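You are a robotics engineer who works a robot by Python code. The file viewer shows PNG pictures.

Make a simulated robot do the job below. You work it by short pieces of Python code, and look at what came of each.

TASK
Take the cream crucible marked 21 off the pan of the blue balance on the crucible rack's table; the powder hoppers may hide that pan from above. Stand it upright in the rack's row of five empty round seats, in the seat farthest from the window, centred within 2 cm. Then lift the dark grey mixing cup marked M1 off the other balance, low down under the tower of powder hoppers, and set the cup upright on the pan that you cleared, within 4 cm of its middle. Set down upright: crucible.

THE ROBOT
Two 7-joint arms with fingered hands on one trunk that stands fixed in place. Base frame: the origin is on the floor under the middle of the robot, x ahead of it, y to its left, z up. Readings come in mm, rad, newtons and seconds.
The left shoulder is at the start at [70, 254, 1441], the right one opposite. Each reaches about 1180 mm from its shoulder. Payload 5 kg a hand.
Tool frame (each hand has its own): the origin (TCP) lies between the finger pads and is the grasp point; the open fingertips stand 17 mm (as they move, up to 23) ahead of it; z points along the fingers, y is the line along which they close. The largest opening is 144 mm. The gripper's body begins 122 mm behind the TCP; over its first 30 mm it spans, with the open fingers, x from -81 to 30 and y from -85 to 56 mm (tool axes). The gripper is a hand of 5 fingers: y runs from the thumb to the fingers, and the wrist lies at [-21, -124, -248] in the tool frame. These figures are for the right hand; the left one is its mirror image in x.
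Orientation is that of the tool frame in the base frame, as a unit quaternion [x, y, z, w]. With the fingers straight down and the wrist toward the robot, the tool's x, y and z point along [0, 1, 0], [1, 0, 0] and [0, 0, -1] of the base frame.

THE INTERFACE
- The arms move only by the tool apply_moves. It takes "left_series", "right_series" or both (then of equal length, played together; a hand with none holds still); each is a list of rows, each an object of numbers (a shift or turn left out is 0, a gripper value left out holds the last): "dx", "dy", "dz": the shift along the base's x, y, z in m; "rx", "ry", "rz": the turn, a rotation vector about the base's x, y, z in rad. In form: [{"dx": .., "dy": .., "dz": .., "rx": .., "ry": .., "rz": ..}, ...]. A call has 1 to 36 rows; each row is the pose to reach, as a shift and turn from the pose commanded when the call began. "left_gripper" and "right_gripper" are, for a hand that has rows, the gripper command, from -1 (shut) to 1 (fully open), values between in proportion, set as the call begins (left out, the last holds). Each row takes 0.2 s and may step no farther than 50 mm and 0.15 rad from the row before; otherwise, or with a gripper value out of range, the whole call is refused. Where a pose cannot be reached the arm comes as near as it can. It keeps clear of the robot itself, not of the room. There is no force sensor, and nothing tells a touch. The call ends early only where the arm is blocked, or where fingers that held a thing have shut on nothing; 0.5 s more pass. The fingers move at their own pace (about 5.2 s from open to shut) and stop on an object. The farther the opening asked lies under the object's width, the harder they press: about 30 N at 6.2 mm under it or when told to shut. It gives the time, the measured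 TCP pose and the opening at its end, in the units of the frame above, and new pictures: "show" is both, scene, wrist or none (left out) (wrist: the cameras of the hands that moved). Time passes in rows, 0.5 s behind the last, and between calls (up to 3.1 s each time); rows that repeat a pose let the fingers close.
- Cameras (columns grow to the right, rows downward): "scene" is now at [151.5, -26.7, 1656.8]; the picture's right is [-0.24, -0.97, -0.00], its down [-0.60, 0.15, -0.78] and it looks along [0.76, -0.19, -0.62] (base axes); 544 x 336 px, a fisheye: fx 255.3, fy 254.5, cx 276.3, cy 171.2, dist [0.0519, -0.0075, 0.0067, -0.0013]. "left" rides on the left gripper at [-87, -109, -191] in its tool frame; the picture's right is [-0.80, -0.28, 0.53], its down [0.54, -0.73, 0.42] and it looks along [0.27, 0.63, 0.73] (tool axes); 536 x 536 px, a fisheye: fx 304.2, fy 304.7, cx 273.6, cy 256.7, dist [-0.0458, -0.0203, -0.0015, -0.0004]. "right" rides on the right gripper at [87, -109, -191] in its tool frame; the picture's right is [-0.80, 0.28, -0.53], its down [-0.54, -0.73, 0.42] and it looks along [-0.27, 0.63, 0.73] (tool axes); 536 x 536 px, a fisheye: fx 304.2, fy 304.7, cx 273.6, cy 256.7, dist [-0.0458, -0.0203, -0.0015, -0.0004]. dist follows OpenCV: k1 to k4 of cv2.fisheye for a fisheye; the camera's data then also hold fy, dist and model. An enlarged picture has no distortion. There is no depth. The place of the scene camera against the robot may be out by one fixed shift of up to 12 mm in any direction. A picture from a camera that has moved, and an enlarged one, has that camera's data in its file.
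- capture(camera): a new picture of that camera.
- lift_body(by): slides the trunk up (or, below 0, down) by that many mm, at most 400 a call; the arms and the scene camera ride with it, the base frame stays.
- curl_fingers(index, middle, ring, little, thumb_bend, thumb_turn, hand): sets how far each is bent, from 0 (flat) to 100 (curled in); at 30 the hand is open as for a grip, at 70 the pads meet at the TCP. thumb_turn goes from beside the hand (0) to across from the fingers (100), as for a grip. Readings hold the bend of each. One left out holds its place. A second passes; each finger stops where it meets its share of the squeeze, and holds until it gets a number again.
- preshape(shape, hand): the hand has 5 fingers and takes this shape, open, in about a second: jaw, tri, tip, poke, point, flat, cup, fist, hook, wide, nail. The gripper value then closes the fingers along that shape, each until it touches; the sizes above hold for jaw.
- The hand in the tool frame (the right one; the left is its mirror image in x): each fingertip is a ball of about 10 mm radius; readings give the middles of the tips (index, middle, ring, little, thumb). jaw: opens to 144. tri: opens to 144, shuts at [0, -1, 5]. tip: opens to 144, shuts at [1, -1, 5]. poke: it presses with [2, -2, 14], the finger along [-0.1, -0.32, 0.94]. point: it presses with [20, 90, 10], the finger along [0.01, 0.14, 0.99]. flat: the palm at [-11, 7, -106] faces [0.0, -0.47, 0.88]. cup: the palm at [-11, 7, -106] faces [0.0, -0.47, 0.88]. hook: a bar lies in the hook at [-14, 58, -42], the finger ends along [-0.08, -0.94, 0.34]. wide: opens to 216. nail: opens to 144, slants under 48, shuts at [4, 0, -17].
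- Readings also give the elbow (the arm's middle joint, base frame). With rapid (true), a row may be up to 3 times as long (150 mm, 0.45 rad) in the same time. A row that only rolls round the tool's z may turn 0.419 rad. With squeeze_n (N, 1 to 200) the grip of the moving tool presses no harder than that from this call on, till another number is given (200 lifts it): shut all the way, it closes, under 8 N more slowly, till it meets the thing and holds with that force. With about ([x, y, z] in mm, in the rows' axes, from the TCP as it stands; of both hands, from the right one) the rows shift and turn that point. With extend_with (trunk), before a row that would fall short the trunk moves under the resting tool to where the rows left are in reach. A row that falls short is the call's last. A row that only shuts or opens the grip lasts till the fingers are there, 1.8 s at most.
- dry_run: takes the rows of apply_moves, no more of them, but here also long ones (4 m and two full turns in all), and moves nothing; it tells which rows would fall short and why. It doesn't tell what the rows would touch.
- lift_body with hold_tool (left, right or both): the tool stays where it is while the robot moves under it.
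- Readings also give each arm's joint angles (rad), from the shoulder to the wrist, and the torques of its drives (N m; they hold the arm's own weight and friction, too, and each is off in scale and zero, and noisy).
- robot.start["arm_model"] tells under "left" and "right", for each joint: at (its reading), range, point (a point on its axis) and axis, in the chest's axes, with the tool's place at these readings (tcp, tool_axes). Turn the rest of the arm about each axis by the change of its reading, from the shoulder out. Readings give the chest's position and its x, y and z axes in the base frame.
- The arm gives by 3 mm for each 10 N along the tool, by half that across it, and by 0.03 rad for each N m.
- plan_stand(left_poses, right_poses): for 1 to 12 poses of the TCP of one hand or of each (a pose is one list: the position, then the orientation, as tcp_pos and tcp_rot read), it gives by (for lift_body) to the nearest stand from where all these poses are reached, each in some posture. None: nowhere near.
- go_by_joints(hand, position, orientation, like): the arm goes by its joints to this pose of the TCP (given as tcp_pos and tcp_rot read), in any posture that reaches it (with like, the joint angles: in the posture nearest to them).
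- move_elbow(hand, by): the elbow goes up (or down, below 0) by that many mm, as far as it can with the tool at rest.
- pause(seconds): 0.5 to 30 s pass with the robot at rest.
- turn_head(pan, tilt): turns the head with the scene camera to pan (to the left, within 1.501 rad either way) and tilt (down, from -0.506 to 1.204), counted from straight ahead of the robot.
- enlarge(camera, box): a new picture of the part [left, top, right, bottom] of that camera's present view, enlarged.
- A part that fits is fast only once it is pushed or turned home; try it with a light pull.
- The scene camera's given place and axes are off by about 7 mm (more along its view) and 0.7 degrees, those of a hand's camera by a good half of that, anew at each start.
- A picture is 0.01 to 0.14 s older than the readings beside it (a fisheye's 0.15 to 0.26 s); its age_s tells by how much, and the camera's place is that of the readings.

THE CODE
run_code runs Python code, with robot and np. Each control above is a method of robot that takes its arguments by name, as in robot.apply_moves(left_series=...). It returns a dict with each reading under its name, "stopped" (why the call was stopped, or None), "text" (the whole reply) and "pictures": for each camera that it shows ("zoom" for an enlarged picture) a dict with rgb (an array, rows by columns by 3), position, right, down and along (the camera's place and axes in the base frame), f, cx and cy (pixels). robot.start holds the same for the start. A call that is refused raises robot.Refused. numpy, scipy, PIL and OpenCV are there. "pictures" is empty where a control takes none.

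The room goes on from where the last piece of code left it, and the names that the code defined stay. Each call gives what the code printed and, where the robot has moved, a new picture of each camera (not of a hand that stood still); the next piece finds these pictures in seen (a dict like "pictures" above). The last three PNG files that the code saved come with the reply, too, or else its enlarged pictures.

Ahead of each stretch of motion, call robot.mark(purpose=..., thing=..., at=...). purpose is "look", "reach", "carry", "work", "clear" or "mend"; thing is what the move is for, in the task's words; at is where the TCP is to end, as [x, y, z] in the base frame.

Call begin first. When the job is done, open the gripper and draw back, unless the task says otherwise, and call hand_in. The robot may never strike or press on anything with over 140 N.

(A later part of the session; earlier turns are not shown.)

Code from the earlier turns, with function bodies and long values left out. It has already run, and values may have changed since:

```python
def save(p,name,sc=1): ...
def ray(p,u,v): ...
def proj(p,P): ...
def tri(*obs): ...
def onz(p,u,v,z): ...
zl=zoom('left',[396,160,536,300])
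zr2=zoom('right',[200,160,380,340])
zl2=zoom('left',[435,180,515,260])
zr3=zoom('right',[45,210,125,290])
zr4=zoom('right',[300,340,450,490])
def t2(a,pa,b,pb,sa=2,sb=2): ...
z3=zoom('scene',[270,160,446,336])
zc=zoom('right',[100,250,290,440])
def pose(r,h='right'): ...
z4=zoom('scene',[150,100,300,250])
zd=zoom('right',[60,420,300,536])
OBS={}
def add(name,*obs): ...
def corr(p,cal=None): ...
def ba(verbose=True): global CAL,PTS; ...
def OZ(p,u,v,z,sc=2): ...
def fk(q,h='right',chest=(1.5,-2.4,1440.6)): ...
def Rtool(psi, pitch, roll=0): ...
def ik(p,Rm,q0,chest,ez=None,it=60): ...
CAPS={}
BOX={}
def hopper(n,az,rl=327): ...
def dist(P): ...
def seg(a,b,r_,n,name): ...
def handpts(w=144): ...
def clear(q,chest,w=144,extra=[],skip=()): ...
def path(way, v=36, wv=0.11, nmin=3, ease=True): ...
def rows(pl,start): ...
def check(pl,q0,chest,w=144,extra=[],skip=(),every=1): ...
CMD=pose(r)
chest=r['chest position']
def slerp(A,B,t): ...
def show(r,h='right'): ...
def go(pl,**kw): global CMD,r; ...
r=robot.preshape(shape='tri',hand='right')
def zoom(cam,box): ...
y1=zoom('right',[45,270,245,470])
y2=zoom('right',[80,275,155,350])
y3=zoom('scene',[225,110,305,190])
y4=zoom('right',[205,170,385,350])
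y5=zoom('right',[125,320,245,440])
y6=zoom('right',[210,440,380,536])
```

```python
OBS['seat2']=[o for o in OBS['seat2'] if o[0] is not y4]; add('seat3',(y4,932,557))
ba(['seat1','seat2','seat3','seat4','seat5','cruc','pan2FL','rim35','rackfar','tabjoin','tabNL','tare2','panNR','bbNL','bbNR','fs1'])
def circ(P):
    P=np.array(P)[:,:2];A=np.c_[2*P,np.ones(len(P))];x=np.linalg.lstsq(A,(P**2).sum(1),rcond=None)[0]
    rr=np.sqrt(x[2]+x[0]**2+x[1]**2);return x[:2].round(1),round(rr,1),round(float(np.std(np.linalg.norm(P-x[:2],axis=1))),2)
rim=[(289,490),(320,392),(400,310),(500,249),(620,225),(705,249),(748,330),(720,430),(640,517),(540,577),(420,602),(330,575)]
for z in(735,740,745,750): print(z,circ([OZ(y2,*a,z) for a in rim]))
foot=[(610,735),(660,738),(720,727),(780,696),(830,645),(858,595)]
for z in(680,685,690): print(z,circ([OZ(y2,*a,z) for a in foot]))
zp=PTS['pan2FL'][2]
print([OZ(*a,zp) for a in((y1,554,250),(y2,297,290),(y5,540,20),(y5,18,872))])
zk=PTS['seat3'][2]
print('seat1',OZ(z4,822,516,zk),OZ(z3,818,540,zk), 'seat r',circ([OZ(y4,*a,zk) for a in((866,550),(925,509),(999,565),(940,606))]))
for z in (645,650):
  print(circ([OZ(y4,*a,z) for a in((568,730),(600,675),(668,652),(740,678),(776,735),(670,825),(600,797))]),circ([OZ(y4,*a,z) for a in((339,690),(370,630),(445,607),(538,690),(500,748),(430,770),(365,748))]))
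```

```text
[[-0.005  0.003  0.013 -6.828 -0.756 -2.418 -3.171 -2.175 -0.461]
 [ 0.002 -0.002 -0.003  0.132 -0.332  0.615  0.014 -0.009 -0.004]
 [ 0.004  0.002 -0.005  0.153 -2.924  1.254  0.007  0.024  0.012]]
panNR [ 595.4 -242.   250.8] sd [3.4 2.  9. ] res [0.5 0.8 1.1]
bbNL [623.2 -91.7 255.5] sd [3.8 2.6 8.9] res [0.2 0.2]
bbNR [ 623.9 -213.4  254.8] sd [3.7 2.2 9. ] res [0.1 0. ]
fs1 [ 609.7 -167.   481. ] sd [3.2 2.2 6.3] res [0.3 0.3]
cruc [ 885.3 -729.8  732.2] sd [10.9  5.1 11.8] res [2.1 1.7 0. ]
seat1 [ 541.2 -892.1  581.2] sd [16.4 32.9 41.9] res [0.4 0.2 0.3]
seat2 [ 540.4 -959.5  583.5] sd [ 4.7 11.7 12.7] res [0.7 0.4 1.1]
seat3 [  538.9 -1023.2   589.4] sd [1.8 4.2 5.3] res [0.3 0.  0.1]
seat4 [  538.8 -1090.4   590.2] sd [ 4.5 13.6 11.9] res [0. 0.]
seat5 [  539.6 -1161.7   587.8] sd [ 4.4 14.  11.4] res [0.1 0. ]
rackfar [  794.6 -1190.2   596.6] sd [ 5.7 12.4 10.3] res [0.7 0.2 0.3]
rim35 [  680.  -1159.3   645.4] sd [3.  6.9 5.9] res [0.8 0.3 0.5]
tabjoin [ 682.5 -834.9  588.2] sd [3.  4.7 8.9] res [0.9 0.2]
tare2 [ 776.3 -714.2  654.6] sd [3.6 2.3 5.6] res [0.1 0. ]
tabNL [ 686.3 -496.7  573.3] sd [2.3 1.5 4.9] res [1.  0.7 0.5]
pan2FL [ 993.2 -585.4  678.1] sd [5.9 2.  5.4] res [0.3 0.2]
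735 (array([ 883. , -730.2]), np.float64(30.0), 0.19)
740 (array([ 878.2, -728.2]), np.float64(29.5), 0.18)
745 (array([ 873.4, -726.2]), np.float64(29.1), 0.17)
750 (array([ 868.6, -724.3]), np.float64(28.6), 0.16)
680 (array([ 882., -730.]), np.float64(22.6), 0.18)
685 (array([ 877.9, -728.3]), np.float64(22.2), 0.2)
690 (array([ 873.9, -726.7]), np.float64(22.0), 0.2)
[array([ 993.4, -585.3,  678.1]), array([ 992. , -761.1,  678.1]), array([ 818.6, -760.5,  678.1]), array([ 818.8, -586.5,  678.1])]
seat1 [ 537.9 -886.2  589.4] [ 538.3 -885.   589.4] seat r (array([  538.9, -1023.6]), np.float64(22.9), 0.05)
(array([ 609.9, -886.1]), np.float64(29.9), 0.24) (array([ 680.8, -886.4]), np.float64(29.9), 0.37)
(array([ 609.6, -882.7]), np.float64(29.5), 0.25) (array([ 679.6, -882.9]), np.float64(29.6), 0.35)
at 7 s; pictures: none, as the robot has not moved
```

```python
def plane(p,a,b,sc=2):
    p=corr(p);o,d1=ray(p,a[0]/sc,a[1]/sc);_,d2=ray(p,b[0]/sc,b[1]/sc);n=np.cross(d1,d2);n/=np.linalg.norm(n);return n,n@o
def line(pls,zs):
    for z in zs:
        A=np.array([n[:2] for n,c in pls]);b=np.array([c-n[2]*z for n,c in pls]);x,res,_,_=np.linalg.lstsq(A,b,rcond=None);print(z,x.round(),np.sqrt(res).round(1))
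line([plane(zc,(205,500),(510,50)),plane(y1,(0,940),(1072,890)),plane(zl,(505,280),(410,70),1)],(200,400,600,800,1000))
print('post top',[OZ(y1,572,592,z) for z in (500,600,700,800)])
print('post2 top',[OZ(y1,752,595,z) for z in (400,500,600)])
print('strut2',[OZ(y1,0,690,z) for z in (700,800,900)])
BOX['bracket']=([490,-582,650],[552,-365,705]);BOX['table']=([680,-840,0],[1060,-492,585]);BOX['rack']=([488,-1200,0],[797,-835,591]);BOX['crucs']=([579,-1195,578],[781,-856,646])
BOX['bal2']=([790,-775,578],[1005,-572,679]);BOX['bal2f']=([712,-775,578],[800,-572,660])
CAPS['slantR']=(np.array([490,-340,230.]),np.array([700,-340,1000.]),30)
qn=np.array(r['right_joint angles'])
for dz in (-200,-300,-340):
    q=qn
    for f_ in np.linspace(0,1,10): q,e=ik(*CMD,q,np.array(chest)+[0,0,dz*f_])
    ch=np.array(chest)+[0,0,dz]; print('trunk',dz,fk(q,chest=ch)[2][3],q,clear(q,ch,102))
    Rg=Rtool(-12,55)
    pl=path([CMD,(np.array([800,-718,815.]),slerp(CMD[1],Rg,.8)),(np.array([884,-730,722.]),Rg)])
    check(pl,q,ch,102,every=3)
```

```text
200 [ 446. -362.] [11.8]
400 [ 622. -367.] [4.8]
600 [ 798. -372.] [2.1]
800 [ 974. -376.] [9.]
1000 [1150. -381.] [16.]
post top [array([ 950.4, -410.5,  500. ]), array([ 883.4, -446.5,  600. ]), array([ 816.3, -482.6,  700. ]), array([ 749.2, -518.6,  800. ])]
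post2 top [array([ 865.9, -420.3,  400. ]), array([ 822.2, -449.3,  500. ]), array([ 778.5, -478.2,  600. ])]
strut2 [array([1038.6, -383.8,  700. ]), array([ 907.5, -448.3,  800. ]), array([ 776.4, -512.7,  900. ])]
trunk -200 [ 125.88  -420.138  806.085] [ 0.06   0.32   0.572  1.96  -0.063 -1.345  1.284] [(74, 'hop6', 'cam'), (110, 'hop5', 'fore'), (129, 'mot4', 'upper')]
0 [ 641. -715.  840.] elb [ 138. -420.  808.] [ 0.09  0.32  0.55  1.94 -0.09 -1.35  1.3 ]  [(65, 'hop6', 'cam'), (106, 'hop5', 'fore'), (120, 'mot6', 'cam')]
3 [ 730. -716.  832.] elb [ 226. -413.  828.] [ 0.29  0.31  0.43  1.72 -0.28 -1.35  1.41]  [(26, 'hop6', 'cam'), (82, 'hop5', 'fore'), (86, 'mot6', 'cam')]
6 [ 825. -720.  801.] elb [ 307. -405.  866.] [ 0.49  0.3   0.33  1.38 -0.44 -1.26  1.55]  [(-4, 'hop6', 'fore'), (60, 'hop5', 'fore'), (77, 'hop4', 'upper')]
9 [ 879. -729.  732.] elb [ 350. -404.  897.] [ 0.61  0.3   0.29  1.05 -0.53 -1.09  1.7 ]  [(14, 'hop6', 'fore'), (20, 'bal2', 'fing'), (43, 'hop5', 'fore')]
10 [ 884. -730.  722.] elb [ 355. -405.  901.] [ 0.62  0.31  0.28  1.   -0.54 -1.06  1.73]  [(11, 'bal2', 'fing'), (17, 'hop6', 'fore'), (37, 'bal2f', 'fing')]
trunk -300 [ 168.922 -457.921  730.538] [ 0.166  0.408  0.573  2.047 -0.024 -1.561  1.247] [(59, 'stand', 'upper'), (74, 'hop6', 'cam'), (110, 'hop5', 'fore')]
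0 [ 641. -715.  840.] elb [ 179. -458.  733.] [ 0.19  0.41  0.55  2.02 -0.05 -1.56  1.26]  [(62, 'stand', 'upper'), (65, 'hop6', 'cam'), (107, 'hop5', 'fore')]
3 [ 730. -716.  832.] elb [ 256. -452.  759.] [ 0.38  0.41  0.39  1.8  -0.23 -1.55  1.38]  [(26, 'hop6', 'cam'), (86, 'mot6', 'cam'), (99, 'hop5', 'fore')]
6 [ 825. -720.  801.] elb [ 326. -438.  794.] [ 0.56  0.38  0.27  1.49 -0.36 -1.45  1.51]  [(-4, 'hop6', 'fore'), (76, 'bracket', 'fore'), (89, 'bal2', 'fing')]
9 [ 879. -729.  732.] elb [ 355. -428.  812.] [ 0.63  0.36  0.22  1.21 -0.43 -1.28  1.63]  [(20, 'bal2', 'fing'), (27, 'hop6', 'fore'), (46, 'bal2f', 'fing')]
10 [ 884. -730.  722.] elb [ 358. -428.  815.] [ 0.64  0.36  0.21  1.17 -0.44 -1.26  1.65]  [(11, 'bal2', 'fing'), (30, 'hop6', 'fore'), (37, 'bal2f', 'fing')]
trunk -340 [ 189.343 -474.628  704.871] [ 0.221  0.448  0.567  2.067 -0.01  -1.645  1.234] [(35, 'stand', 'upper'), (74, 'hop6', 'cam'), (110, 'hop5', 'fore')]
0 [ 641. -715.  840.] elb [ 199. -475.  708.] [ 0.24  0.45  0.54  2.04 -0.03 -1.65  1.25]  [(40, 'stand', 'upper'), (65, 'hop6', 'cam'), (107, 'hop5', 'fore')]
3 [ 730. -716.  832.] elb [ 270. -469.  735.] [ 0.42  0.45  0.37  1.82 -0.2  -1.62  1.37]  [(26, 'hop6', 'cam'), (86, 'mot6', 'cam'), (89, 'bracket', 'fore')]
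6 [ 825. -720.  801.] elb [ 335. -452.  769.] [ 0.59  0.42  0.24  1.51 -0.34 -1.52  1.5 ]  [(-4, 'hop6', 'fore'), (58, 'bracket', 'fore'), (89, 'bal2', 'fing')]
9 [ 879. -729.  732.] elb [ 360. -439.  783.] [ 0.66  0.39  0.19  1.25 -0.4  -1.35  1.61]  [(20, 'bal2', 'fing'), (31, 'hop6', 'fore'), (39, 'bracket', 'fore')]
10 [ 884. -730.  722.] elb [ 363. -438.  785.] [ 0.67  0.39  0.19  1.22 -0.41 -1.33  1.63]  [(11, 'bal2', 'fing'), (35, 'hop6', 'fore'), (37, 'bal2f', 'fing')]
at 7 s; pictures: none, as the robot has not moved
```

```python
CAPS['slantR']=(np.array([470,-362,225.]),np.array([974,-376,800.]),30)
y7=zoom('right',[430,410,520,500]); save(y7,'a.png',2)
y8=zoom('scene',[130,60,250,180]); save(y8,'b.png',2)
for z in (300,400,500,600): print(z,proj(corr(y7),OZ(zd,760,821,z))*2)
```

```text
300 [390.922 231.921]
400 [479.233 309.036]
500 [616.752 429.321]
600 [859.935 641.75 ]
at 7 s; pictures: a.png, b.png
```

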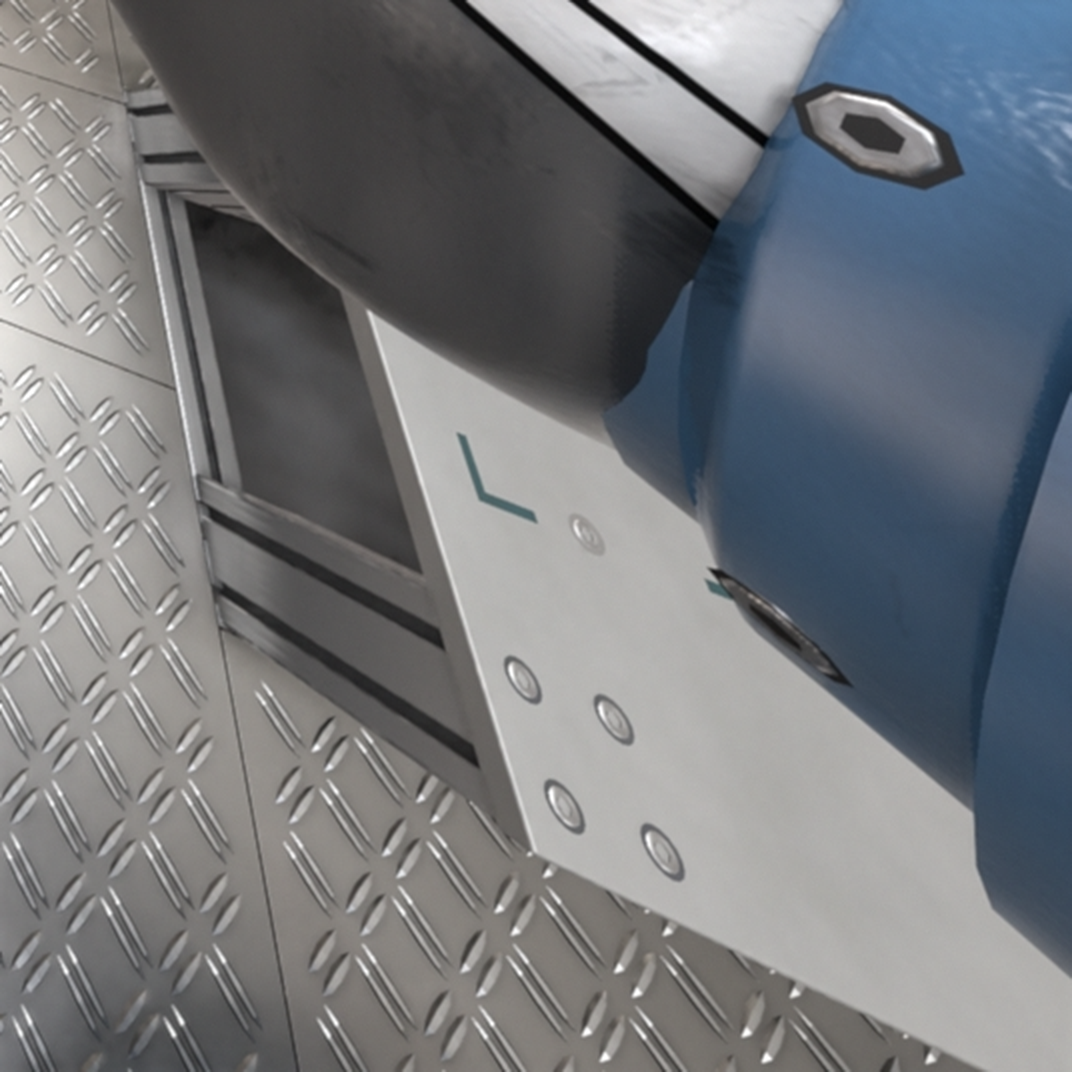

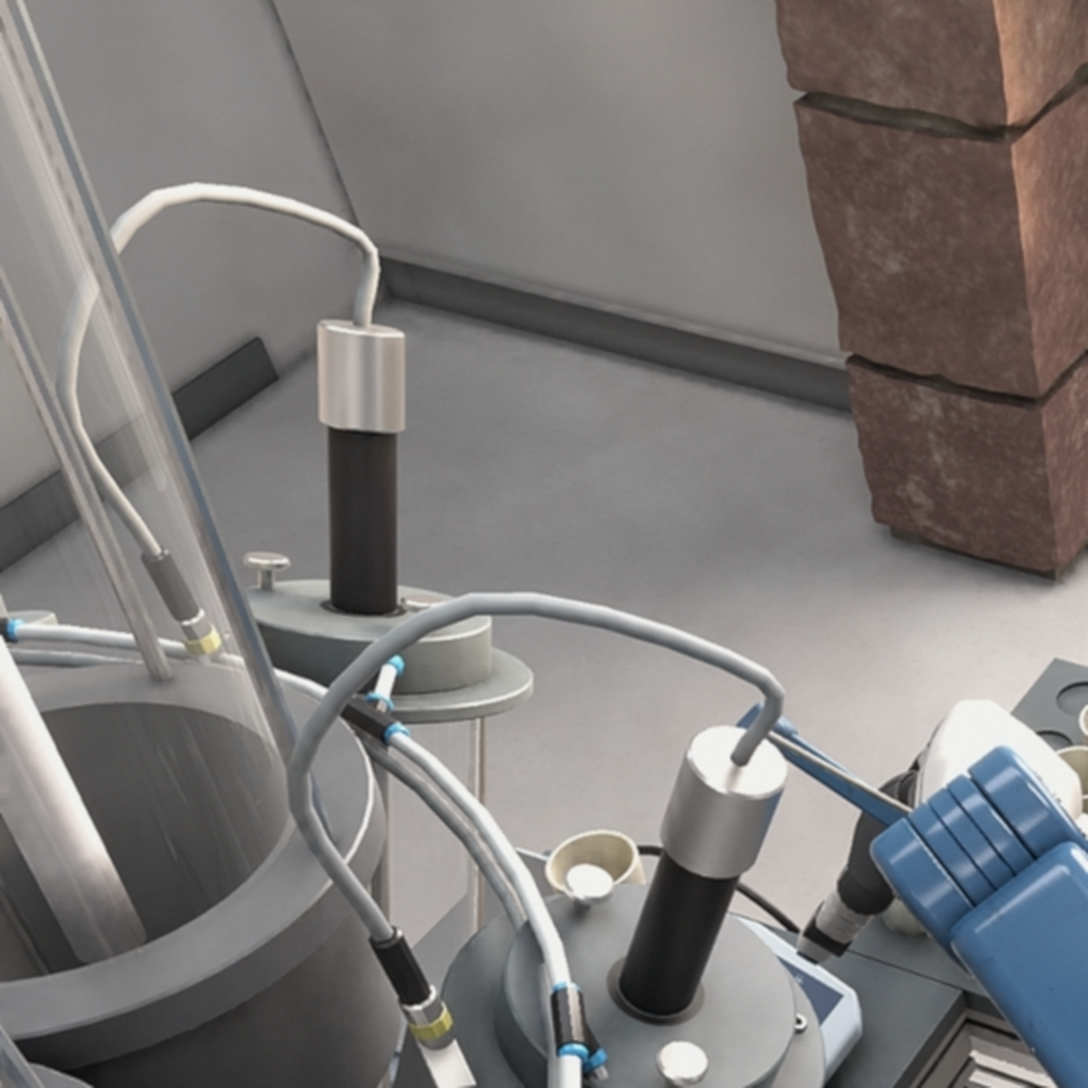

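```python
add('standc',(zd,525,733),(y7,531,848));add('stands',(zd,596,901),(y7,587,533));add('k6',(z3,562,48,2,3),(y8,422,606,2,3))
ba(['standc','stands','k6'])
def ang(p,a,b):
    p=corr(p);return np.arccos(ray(p,a[0]/2,a[1]/2)[1]@ray(p,b[0]/2,b[1]/2)[1])
o,_=ray(corr(y8),0,0)
d5=ang(y8,(686,752),(787,775))*np.linalg.norm(PTS['m5']-o); L6=d5/ang(y8,(318,326),(405,333));print(d5,o+L6*ray(corr(y8),362/2,328/2)[1])
print('flange dia',ang(z4,(183,520),(512,590))*np.linalg.norm(np.array([478,-385,1122])-o))
```

```text
[[-0.005  0.002  0.013 -6.691 -0.991 -1.68  -3.516 -3.216 -0.617]
 [ 0.002 -0.001 -0.003  0.164 -0.351  0.426  0.012 -0.011 -0.002]
 [ 0.004  0.001 -0.005  1.134 -2.564  1.366  0.011  0.033  0.011]]
standc [  53.7 -500.1  281.7] sd [3.9 2.3 7.8] res [0.5 0.5]
stands [ -23.5 -630.   291.5] sd [4.6 2.8 8. ] res [1.3 1.3]
k6 [ 665.1 -518.5 1163.8] sd [40.2 34.2 35.9] res [0.2 0.2]
30.52414274426661 [ 696.5   -567.557 1252.769]
flange dia 128.38609303352476
at 7 s; pictures: none, as the robot has not moved
```

```python
BOX['stand']=([-600,-850,0],[60,-495,295]);hopper(6,-87.5,366)
print({k:PTS[k].round(1) for k in('panNL','panNR','bbNL','bbNR','fs1','fs2','cruc','pan2FL','seat3')})
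print('base top',[OZ(zl2,*a,278) for a in((331,838),(659,648),(111,632))],[OZ(zr3,*a,278) for a in((279,587),(663,789),(913,526))])
for z in (270,278,286): print('foot',z,circ([OZ(zl2,*a,z) for a in((193,680),(225,722),(260,745),(310,762),(370,767),(430,759),(480,741),(530,708),(558,672))]),circ([OZ(zr3,*a,z) for a in((405,610),(450,660),(520,697),(610,713),(700,700),(770,665),(815,612))]))
for z in (350,360,370,380,390): print('rim',z,circ([OZ(zl2,*a,z) for a in((244,577),(290,600),(340,611),(385,612),(440,603),(490,584),(525,560))]),OZ(zl2,385,612,z),OZ(zr3,620,558,z))
print('flange',circ([OZ(zl2,*a,479) for a in((47,380),(75,460),(170,535),(350,568),(520,540),(680,455),(760,360),(783,280))]))
print('sil',[plane(zl2,*a) for a in(((184,560),(189,650)),((587,535),(572,640)))],[plane(zr3,*a) for a in(((379,503),(388,565)),((832,520),(827,575)))])
pls=[plane(zl2,*a) for a in(((184,560),(189,650)),((587,535),(572,640)))]+[plane(zr3,*a) for a in(((379,503),(388,565)),((832,520),(827,575)))]
for z in (290,340):
    sg=[np.sign(n@[683,-153,z]-c) for n,c in pls]
    A=np.array([[n[0],n[1],-g] for (n,c),g in zip(pls,sg)]);b=np.array([c-n[2]*z for n,c in pls]);print(z,np.linalg.lstsq(A,b,rcond=None)[:2])
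```

```text
{'panNL': array([594.5, -63.7, 251.5]), 'panNR': array([ 594.9, -242.3,  251.2]), 'bbNL': array([622.7, -92. , 255.9]), 'bbNR': array([ 623.4, -213.7,  255.2]), 'fs1': array([ 609.4, -167.4,  481.1]), 'fs2': array([ 642.4, -218.4,  480.5]), 'cruc': array([ 884.2, -729.4,  732.5]), 'pan2FL': array([ 990.8, -585.2,  679.6]), 'seat3': array([  538.5, -1022.4,   589.9])}
base top [array([627.9, -95.9, 278. ]), array([ 631.2, -216.3,  278. ]), array([747.2, -96.1, 278. ])] [array([628.7, -91. , 278. ]), array([ 629.6, -208.5,  278. ]), array([ 748. , -208.1,  278. ])]
foot 270 (array([ 694.4, -161.5]), np.float64(58.7), 0.12) (array([ 693. , -146.6]), np.float64(58.0), 0.18)
foot 278 (array([ 690.7, -158.4]), np.float64(58.1), 0.1) (array([ 689.9, -149. ]), np.float64(57.5), 0.17)
foot 286 (array([ 687.2, -155.3]), np.float64(57.6), 0.12) (array([ 686.8, -151.3]), np.float64(56.9), 0.16)
rim 350 (array([ 704. , -170.3]), np.float64(52.0), 0.17) [ 662.2 -139.4  350. ] [ 659.7 -172.   350. ]
rim 360 (array([ 699. , -165.9]), np.float64(51.4), 0.13) [ 657.6 -135.4  360. ] [ 655.9 -174.9  360. ]
rim 370 (array([ 693.8, -161.6]), np.float64(50.7), 0.16) [ 653.  -131.5  370. ] [ 652.  -177.9  370. ]
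rim 380 (array([ 688.7, -157.2]), np.float64(50.0), 0.14) [ 648.4 -127.5  380. ] [ 648.1 -180.8  380. ]
rim 390 (array([ 683.6, -152.8]), np.float64(49.3), 0.16) [ 643.9 -123.5  390. ] [ 644.3 -183.8  390. ]
flange (array([ 686.8, -151.6]), np.float64(89.0), 0.46)
sil [(array([0.558, 0.83 , 0.   ]), np.float64(310.8435641770641)), (array([ 0.699,  0.714, -0.03 ]), np.float64(302.2033376090123))] [(array([-0.7  ,  0.714,  0.009]), np.float64(-528.5715661093851)), (array([-0.526,  0.85 , -0.021]), np.float64(-552.8343315672223))]
290 (array([ 683.201, -153.487,   56.923]), array([0.299]))
340 (array([ 683.56 , -152.831,   56.209]), array([0.199]))
at 7 s; pictures: none, as the robot has not moved
```

```python
y9=zoom('left',[130,400,450,536]); save(y9,'a.png',1.5)
print([proj(y9,P)*1.5 for P in([-88,428,650],[100,380,700],[420,253,590],[-88,428,0])])
ch=np.array(chest)+[0,0,-310]
q=qn
for f_ in np.linspace(0,1,10): q,e=ik(*CMD,q,np.array(chest)+[0,0,-310*f_])
Rg=Rtool(12,55)
pl=path([CMD,(np.array([760,-745,810.]),slerp(CMD[1],Rg,.8)),(np.array([838,-740,775.]),Rg),(np.array([884,-730,722.]),Rg)])
q=check(pl,q,ch,102,every=2)
Rs=Rtool(-8,55)
pl=path([pl[-1],(np.array([880,-732,755.]),Rg),(np.array([740,-800,765.]),slerp(Rg,Rs,.4)),(np.array([545,-883,715.]),Rs),(np.array([539,-886,632.]),Rs)])
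q=check(pl,q,ch,58,every=2)
```

```text
[array([ 579.877, 1123.344]), array([493.131, 762.234]), array([472.799, 476.147]), array([549.34 , 666.178])]
0 [ 640. -719.  839.] elb [ 179. -466.  728.] [ 0.19  0.43  0.56  2.02 -0.01 -1.57  1.23]  [(73, 'hop6', 'cam'), (116, 'hop5', 'fore'), (126, 'mot6', 'cam')]
2 [ 691. -736.  829.] elb [ 207. -484.  746.] [ 0.27  0.47  0.52  1.87  0.04 -1.49  1.19]  [(69, 'hop6', 'cam'), (121, 'mot6', 'cam'), (144, 'bal2f', 'fing')]
4 [ 754. -745.  812.] elb [ 243. -494.  767.] [ 0.36  0.5   0.44  1.68  0.06 -1.39  1.15]  [(77, 'hop6', 'cam'), (115, 'bracket', 'fore'), (117, 'bal2', 'fing')]
6 [ 815. -742.  789.] elb [ 281. -491.  786.] [ 0.47  0.5   0.36  1.5   0.05 -1.29  1.14]  [(82, 'bal2', 'fing'), (89, 'bracket', 'fore'), (90, 'hop6', 'fore')]
8 [ 866. -735.  749.] elb [ 311. -477.  797.] [ 0.54  0.47  0.29  1.32 -0.   -1.16  1.16]  [(43, 'bal2', 'fing'), (66, 'bracket', 'fore'), (72, 'bal2f', 'fing')]
10 [ 884. -730.  722.] elb [ 321. -469.  799.] [ 0.56  0.46  0.27  1.24 -0.03 -1.1   1.18]  [(19, 'bal2', 'fing'), (54, 'bal2f', 'fing'), (54, 'bracket', 'fore')]
0 [ 884. -730.  734.] elb [ 323. -471.  801.] [ 0.57  0.46  0.27  1.26 -0.03 -1.12  1.18]  [(21, 'bal2', 'fing'), (55, 'bal2f', 'fing'), (59, 'bracket', 'fore')]
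2 [ 847. -748.  761.] elb [ 302. -483.  795.] [ 0.52  0.49  0.32  1.37 -0.   -1.2   1.17]  [(51, 'bal2', 'fing'), (73, 'bal2f', 'fing'), (73, 'bracket', 'fore')]
4 [ 784. -779.  764.] elb [ 259. -495.  776.] [ 0.41  0.51  0.41  1.5   0.01 -1.26  1.19]  [(70, 'bal2', 'thumb'), (84, 'bal2f', 'fing'), (91, 'crucs', 'fing')]
6 [ 719. -809.  764.] elb [ 217. -502.  761.] [ 0.3   0.52  0.5   1.6   0.03 -1.31  1.2 ]  [(85, 'crucs', 'fing'), (89, 'bal2f', 'thumb'), (96, 'bal2', 'thumb')]
8 [ 654. -837.  757.] elb [ 174. -503.  747.] [ 0.19  0.51  0.61  1.69  0.03 -1.33  1.21]  [(78, 'crucs', 'fing'), (99, 'bal2f', 'thumb'), (133, 'rack', 'fing')]
10 [ 590. -864.  743.] elb [ 133. -497.  735.] [ 0.09  0.49  0.71  1.75  0.04 -1.32  1.22]  [(67, 'crucs', 'fing'), (119, 'rack', 'fing'), (137, 'bal2f', 'thumb')]
12 [ 543. -884.  703.] elb [  98. -482.  722.] [ 0.01  0.45  0.78  1.74  0.04 -1.25  1.22]  [(49, 'crucs', 'thumb'), (78, 'rack', 'fing'), (161, 'table', 'thumb')]
14 [ 539. -886.  644.] elb [  88. -464.  712.] [-0.02  0.41  0.78  1.67  0.02 -1.13  1.23]  [(19, 'rack', 'fing'), (21, 'crucs', 'thumb'), (132, 'table', 'thumb')]
15 [ 539. -886.  632.] elb [  87. -461.  711.] [-0.02  0.4   0.78  1.65  0.02 -1.1   1.24]  [(8, 'rack', 'fing'), (21, 'crucs', 'thumb'), (128, 'table', 'thumb')]
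at 7 s; pictures: a.png
```

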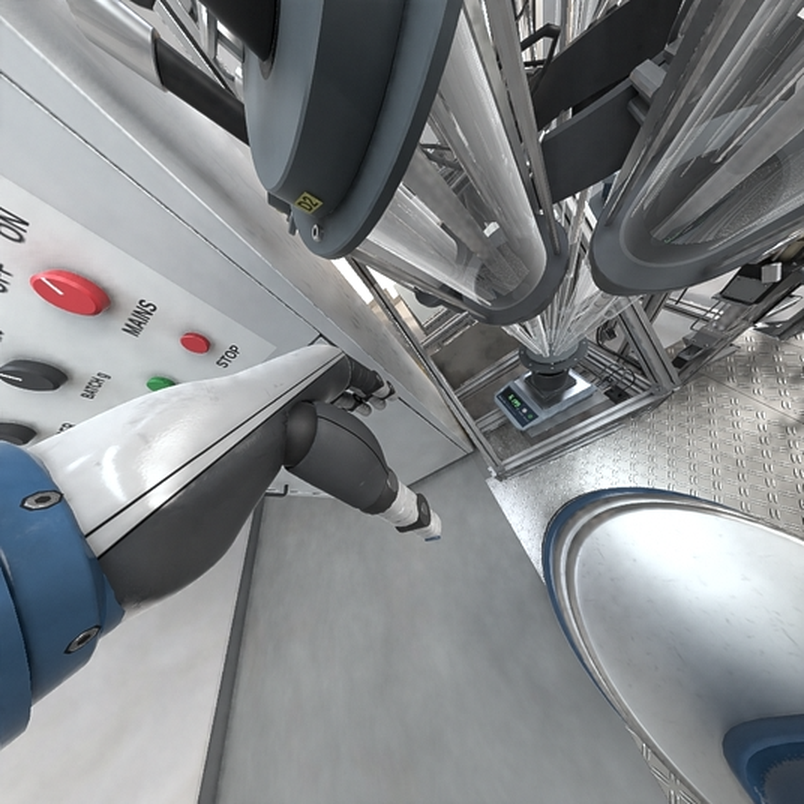

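```python
robot.mark(purpose="reach",thing="cream crucible marked 21",at=[884,-730,720])
r=robot.lift_body(by=-310,hold_tool='right'); show(r); print(r['left_tcp_pos'],r['trunk travel left (down, up)'])
chest=r['chest position']
pl=path([CMD,(np.array([740,-743,815.]),slerp(CMD[1],Rg,.8)),(np.array([838,-740,778.]),Rg)])
q=check(pl,r['right_joint angles'],chest,102,every=2)
if not r['stopped'] and np.linalg.norm(pose(r)[0]-CMD[0])<8 and clear(q,chest,102)[0][0]>35:
    go(pl)
```

```text
t 12.6 stopped None tcp [ 630.  -714.1  841.9] err [0.  0.9 1.9] [-0.002  0.008 -0.001] w 102.6 bend [41.0, 41.0, 95.0, 96.0, 43.0, 99.0]
 elbow [176.5, -461.9, 726.8] q [0.182, 0.426, 0.571, 2.061, -0.017, -1.597, 1.243] chest [2.1, -1.3, 1130.8] 
 tips [[12.1, 61.8, 6.0], [-13.0, 62.8, 5.5], [-34.8, -10.1, -78.7], [-51.7, -12.4, -87.8], [-0.4, -62.9, 4.1]] 
 tau [22.2, 22.11, 3.94, 14.34, -1.11, 2.46, -0.09]
[417.0, 252.8, 616.6] [-229.0, 711.0]
0 [ 640. -719.  838.] elb [ 178. -467.  728.] [ 0.19  0.43  0.57  2.02 -0.   -1.57  1.23]  [(74, 'hop6', 'cam'), (116, 'hop5', 'fore'), (127, 'mot6', 'cam')]
2 [ 689. -736.  828.] elb [ 203. -486.  747.] [ 0.26  0.48  0.52  1.87  0.06 -1.49  1.17]  [(71, 'hop6', 'cam'), (123, 'mot6', 'cam'), (144, 'bal2f', 'fing')]
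4 [ 749. -743.  812.] elb [ 239. -495.  766.] [ 0.35  0.51  0.44  1.69  0.08 -1.39  1.14]  [(76, 'hop6', 'cam'), (118, 'bal2', 'fing'), (119, 'bracket', 'fore')]
6 [ 809. -742.  791.] elb [ 277. -491.  784.] [ 0.45  0.51  0.36  1.52  0.06 -1.3   1.14]  [(84, 'bal2', 'fing'), (91, 'hop6', 'fore'), (92, 'bracket', 'fore')]
8 [ 838. -740.  778.] elb [ 296. -487.  793.] [ 0.5   0.5   0.33  1.43  0.03 -1.24  1.14]  [(72, 'bal2', 'fing'), (81, 'bracket', 'fore'), (88, 'hop6', 'fore')]
t 15.0 stopped None tcp [ 838.4 -738.8  780.4] err [0.4 1.2 2.4] [-0.     0.002 -0.004] w 102.6 bend [41.0, 41.0, 95.0, 96.0, 43.0, 99.0]
 elbow [295.5, -484.6, 791.3] q [0.506, 0.496, 0.326, 1.443, 0.03, -1.258, 1.147] chest [4.2, -1.3, 1130.6] 
 tips [[12.1, 61.8, 6.0], [-13.0, 62.8, 5.5], [-34.8, -10.1, -78.7], [-51.7, -12.4, -87.8], [-0.4, -62.9, 4.1]] 
 tau [37.52, 20.58, 4.18, 18.31, -1.01, 2.48, 0.05]
at 15 s; pictures: scene, right, left
```

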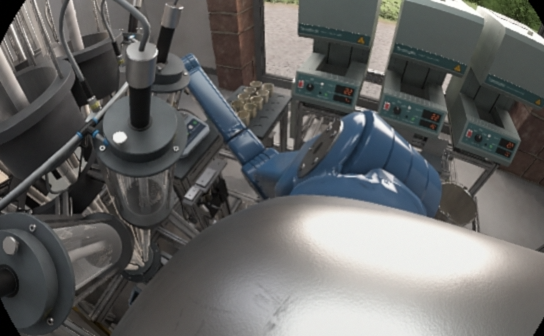

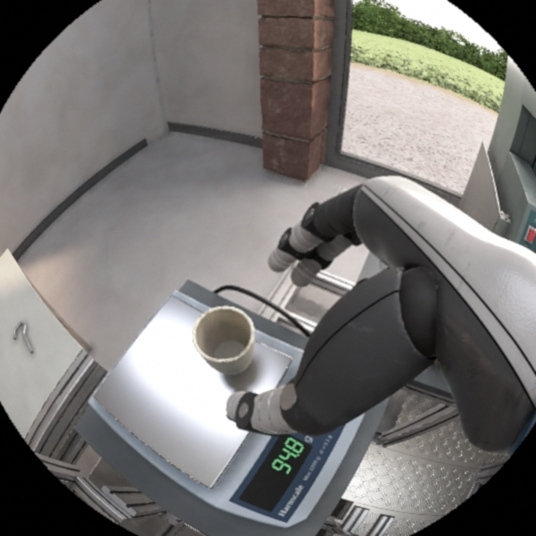

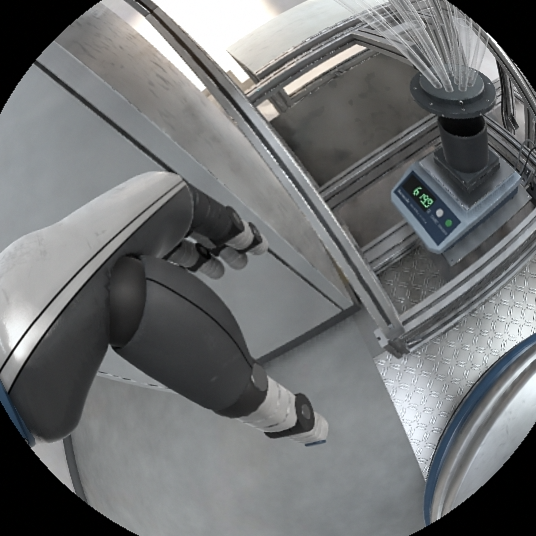

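```python
R2=dict(seen['right'],cam='right');L2=dict(seen['left'],cam='left');S2=dict(seen['scene'],cam='scene')
x1=zoom('right',[165,275,300,410]);x2=zoom('right',[180,400,310,530]);x3=zoom('scene',[220,65,305,150])
save(x1,'a.png',2);save(x2,'b.png',2);save(x3,'c.png',2)
print(proj(corr(x1),PTS['cruc'])*2,proj(corr(x3),[539,-886,590])*2)
```

```text
[516.243 412.892] [495.326 810.565]
at 15 s; pictures: a.png, b.png, c.png
```

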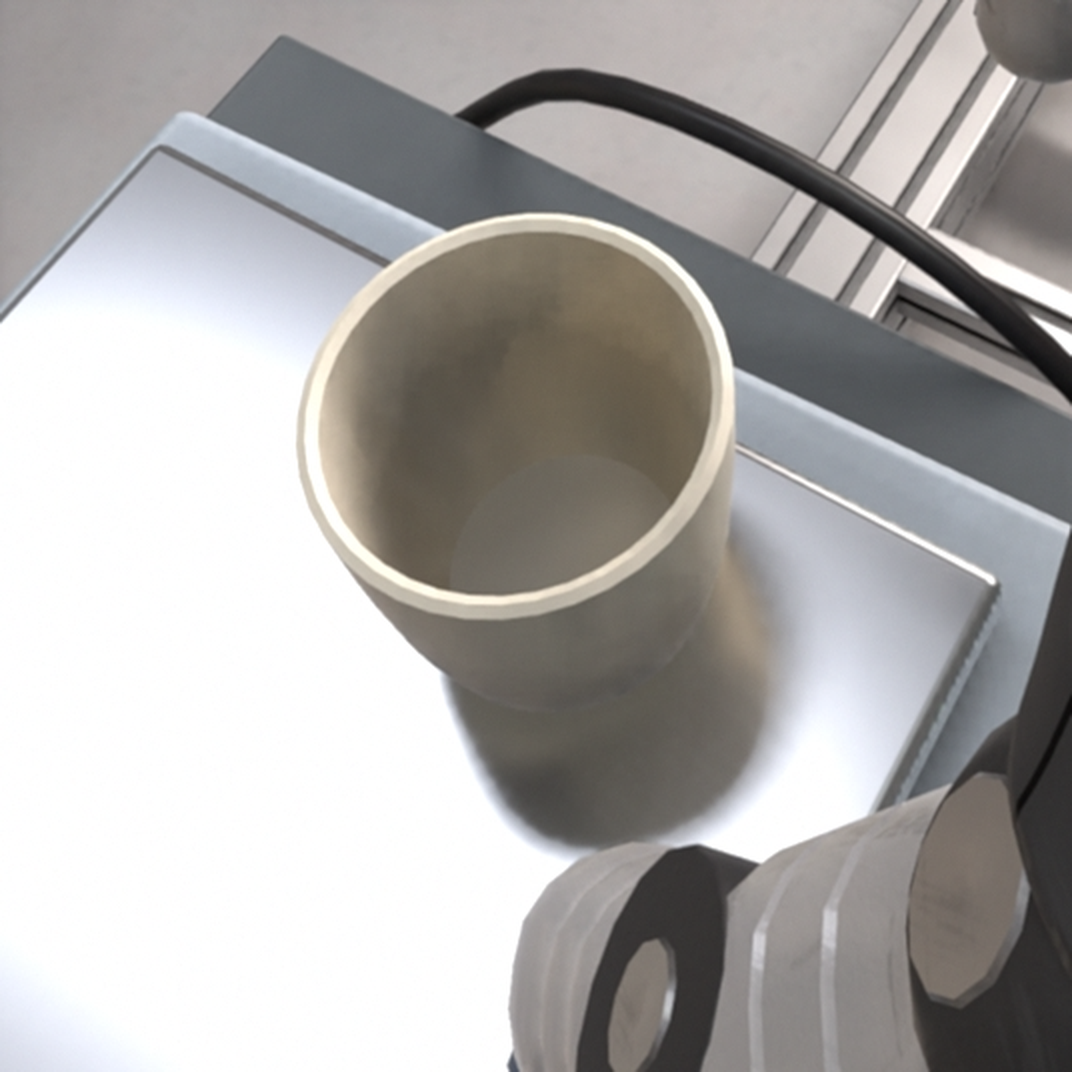

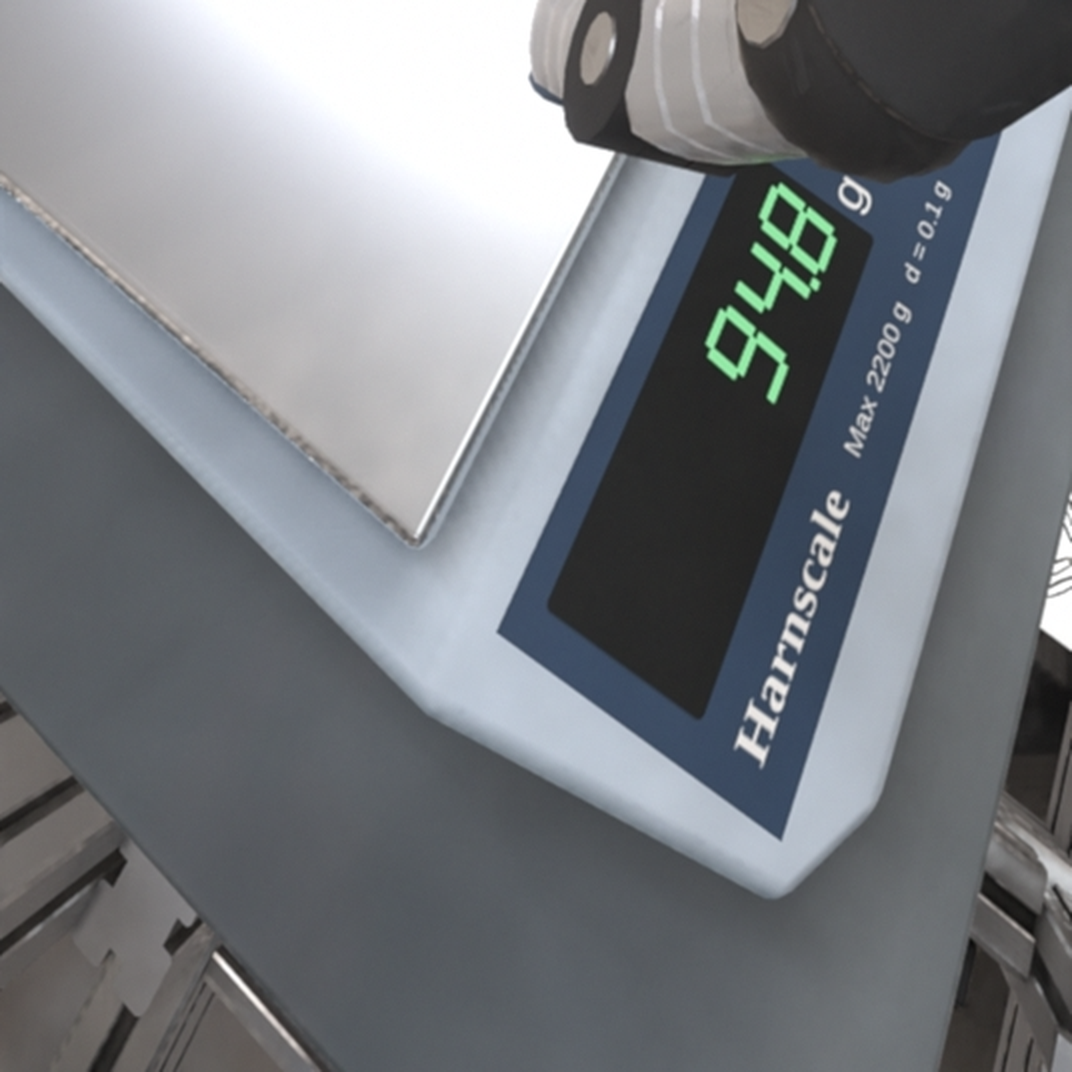

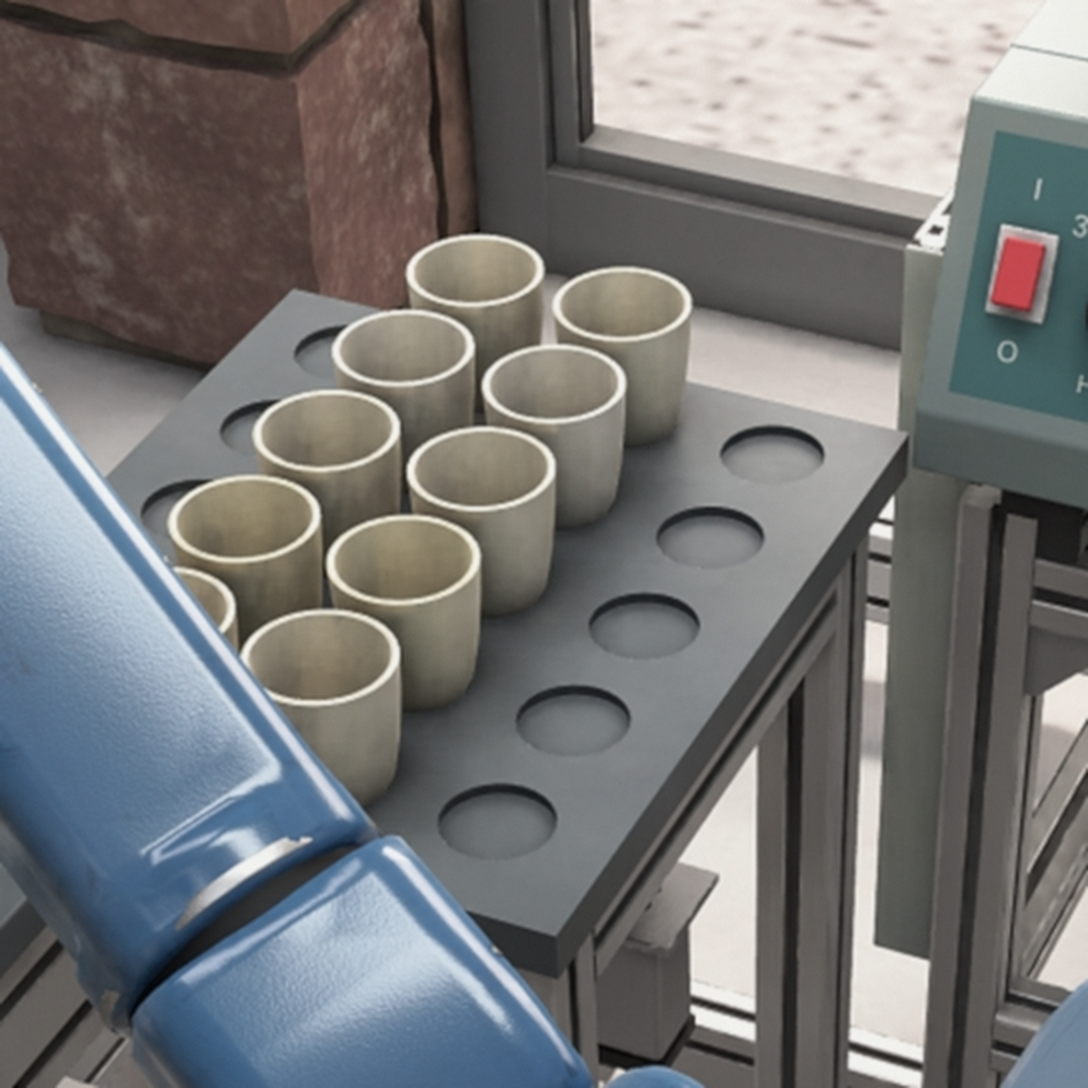

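```python
add('seat1',(x3,498,821));add('seat2',(x3,573,720));add('seat3',(x3,644,626));add('seat4',(x3,710,537));add('seat5',(x3,772,455))
add('rackfar',(x3,294,289));add('rackc2',(x3,906,432));add('rackc',(x3,556,937));add('rim35',(x3,475,271));add('furnI',(x3,1038,189),(y3,1005,201))
add('rim21',(x3,320,657),(y4,672,735));add('rim25',(x3,622,305),(y3,611,291),(zr4,581,342))
add('dispBL',(x2,700,720));add('dispBR',(x2,874,235));add('panelBL',(x2,782,840));add('pan2NL',(x2,415,541),(y5,17,869));add('pan2NR',(x1,996,580),(y5,540,20));add('pan2FR',(x1,160,146),(y2,297,291))
add('tabFR',(x1,283,36),(y2,571,193));add('panelTL',(x2,497,631),(y5,143,959))
ba(['seat1','seat2','seat3','seat4','seat5','cruc','pan2FL','pan2FR','pan2NL','pan2NR','rim35','rim21','rim25','rackfar','rackc','rackc2','tabjoin','tabNL','tabFR','panNR'])
rim2=[(297,440),(322,343),(390,263),(460,224),(540,212),(630,232),(700,290),(735,390),(722,470),(660,556),(580,602),(490,619),(400,603),(335,548)]
for z in(730,733,736,739): print(z,circ([OZ(y2,*a,z) for a in rim]),circ([OZ(x1,*a,z) for a in rim2]))
```

```text
[[-0.004  0.002  0.012 -6.356 -0.961 -4.483 -6.263  1.122  1.155]
 [-0.    -0.002 -0.002  0.017  0.154  0.896  0.004  0.007 -0.013]
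 [ 0.004  0.001 -0.007 -1.289 -3.547  1.578  0.035 -0.014  0.015]]
panNR [ 594.3 -239.9  249.4] sd [2.8 1.8 8.5] res [0.6 0.9 1.3]
cruc [ 887.9 -729.7  731.8] sd [10.7  4.8 11.6] res [2.8 0.9 0. ]
seat1 [ 540.3 -890.7  582.2] sd [ 4.7  8.6 10.1] res [0.3 0.4 0.8 0.7]
seat2 [ 542.6 -963.1  578.1] sd [3.5 7.8 8.2] res [1.3 1.  1.  0.9]
rackc [ 492.6 -841.3  578.1] sd [ 4.3  8.3 10.3] res [1.9 2.2 0.1 0.4]
seat3 [  541.2 -1029.1   582.6] sd [1.7 3.4 4.4] res [0.4 0.8 0.7 0.9]
seat4 [  542.5 -1100.3   580.3] sd [3.7 9.7 8.3] res [0.4 0.1 0.1]
seat5 [  543.4 -1171.9   578.5] sd [ 3.7 10.2  8.1] res [0.3 0.1 0.1]
rackfar [  802.3 -1202.4   586.6] sd [4.2 8.3 7.2] res [0.9 0.4 0.6 1.3]
rackc2 [  493.9 -1208.1   580.9] sd [3.1 9.9 7.7] res [1.1 0.4 0.6]
rim35 [  684.5 -1166.9   639.3] sd [2.6 5.5 5. ] res [0.8 0.4 0.7 0.6]
tabjoin [ 686.1 -838.   582.3] sd [2.7 4.4 8.6] res [0.7 0.1]
tabNL [ 689.1 -495.3  567.4] sd [1.6 1.4 4.2] res [0.7 0.7 0.5]
pan2FL [1001.1 -584.6  672.1] sd [5.  1.6 5. ] res [1.4 0.8]
rim21 [ 612.7 -890.8  638.9] sd [1.7 3.2 5. ] res [0.7 0.2]
rim25 [  613.5 -1167.8   638.9] sd [ 4.5 10.5  7.7] res [0.7 0.  0.3]
pan2NL [ 829.1 -586.   665.8] sd [1.5 1.4 3.9] res [0.1 0.1]
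pan2NR [ 828.2 -764.9  666.5] sd [1.6 1.7 4.1] res [0.2 0.3]
pan2FR [1005.6 -764.5  667.8] sd [4.  2.3 5.4] res [0.1 0.2]
tabFR [1062.9 -839.1  578.8] sd [5.1 3.3 6.8] res [0.  0.1]
730 (array([ 890.1, -731.9]), np.float64(30.5), 0.17) (array([ 889. , -731.6]), np.float64(30.6), 0.25)
733 (array([ 887.2, -730.7]), np.float64(30.2), 0.17) (array([ 887.8, -730.5]), np.float64(30.2), 0.26)
736 (array([ 884.3, -729.5]), np.float64(30.0), 0.18) (array([ 886.5, -729.5]), np.float64(29.8), 0.27)
739 (array([ 881.4, -728.3]), np.float64(29.7), 0.18) (array([ 885.3, -728.4]), np.float64(29.5), 0.26)
at 15 s; pictures: none, as the robot has not moved
```

```python
G=lambda w:2*w/144-1
BOX['bal2']=([800,-778,578],[1015,-572,668]);BOX['rack']=([490,-1210,0],[803,-838,582]);BOX['crucs']=([582,-1200,578],[786,-860,640]);BOX['bal2f']=([716,-778,578],[805,-572,652])
pg=np.array([887.2,-733.2,711.5])
robot.mark(purpose="reach",thing="cream crucible marked 21",at=list(pg))
go(path([CMD,(pg,Rg)],v=24),right_gripper=G(88))
go([CMD],right_gripper=-1,squeeze_n=12);
```

```text
t 16.8 stopped None tcp [ 887.3 -733.2  713.2] err [0.1 0.  1.7] [-0.     0.002 -0.004] w 87.4 bend [45.0, 46.0, 95.0, 96.0, 46.0, 100.0]
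 elbow [324.9, -469.0, 797.1] q [0.567, 0.452, 0.283, 1.229, -0.035, -1.082, 1.18] chest [4.4, -1.2, 1130.6] 
 tips [[12.1, 53.8, 6.1], [-12.7, 53.8, 5.7], [-34.4, -10.1, -77.8], [-50.7, -12.1, -88.3], [0.3, -54.9, 4.1]] 
 tau [40.3, 19.43, 2.69, 19.46, -1.1, 2.6, 0.0]
t 20.3 stopped None tcp [ 887.7 -733.1  713.1] err [0.5 0.1 1.6] [-0.     0.002 -0.004] w 0.0 bend [70.0, 71.0, 95.0, 96.0, 70.0, 100.0]
 elbow [322.3, -467.9, 799.6] q [0.569, 0.452, 0.281, 1.229, -0.037, -1.082, 1.18] chest [4.5, -1.2, 1130.6] 
 tips [[11.7, 6.1, 6.7], [-11.6, 5.9, 5.4], [-34.4, -10.1, -77.8], [-50.7, -12.1, -88.3], [0.6, -9.7, 5.7]] 
 tau [41.2, 20.28, 3.07, 19.66, -1.07, 2.54, -0.03]
at 20 s; pictures: scene, right
```

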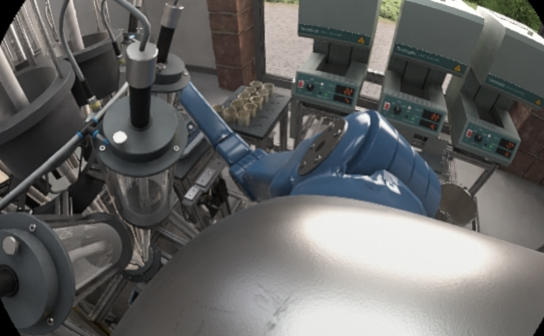

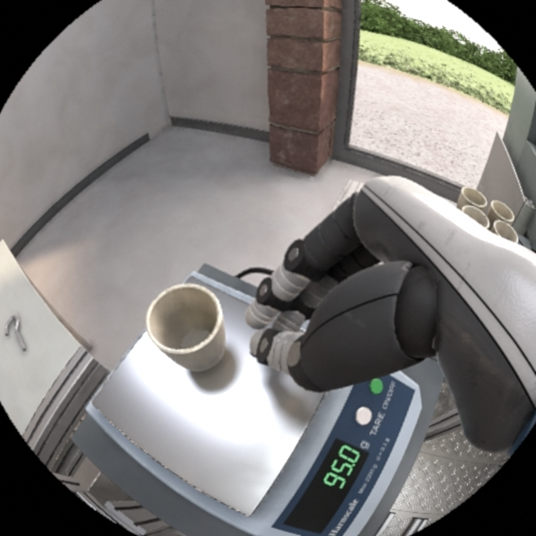

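```python
R3=dict(seen['right'],cam='right')
x4=zoom('right',[130,240,330,440]);x5=zoom('right',[230,360,420,536]);x6=zoom('scene',[160,60,240,140])
save(x4,'a.png',2);save(x5,'b.png',2);save(x6,'c.png',2)
p,Rm=pose(r)
for t in r['right_fingertips']: print(proj(corr(x4),p+Rm@t)*2,proj(x4,p+Rm@t)*2,(p+Rm@t))
print(proj(corr(x4),[890,-732,729])*2)
```

```text
[726.157 306.718] [721.914 281.768] [ 902.093 -736.325  714.289]
[826.463 365.943] [822.023 340.267] [ 882.611 -740.186  702.035]
[1252.859  395.493] [1241.89  359.23] [ 814.473 -738.099  757.27 ]
[1396.252  447.563] [1383.784  409.024] [ 795.097 -740.103  756.567]
[750.143 408.07 ] [746.202 381.397] [ 889.388 -722.836  708.771]
[769.008 310.696]
at 20 s; pictures: a.png, b.png, c.png
```

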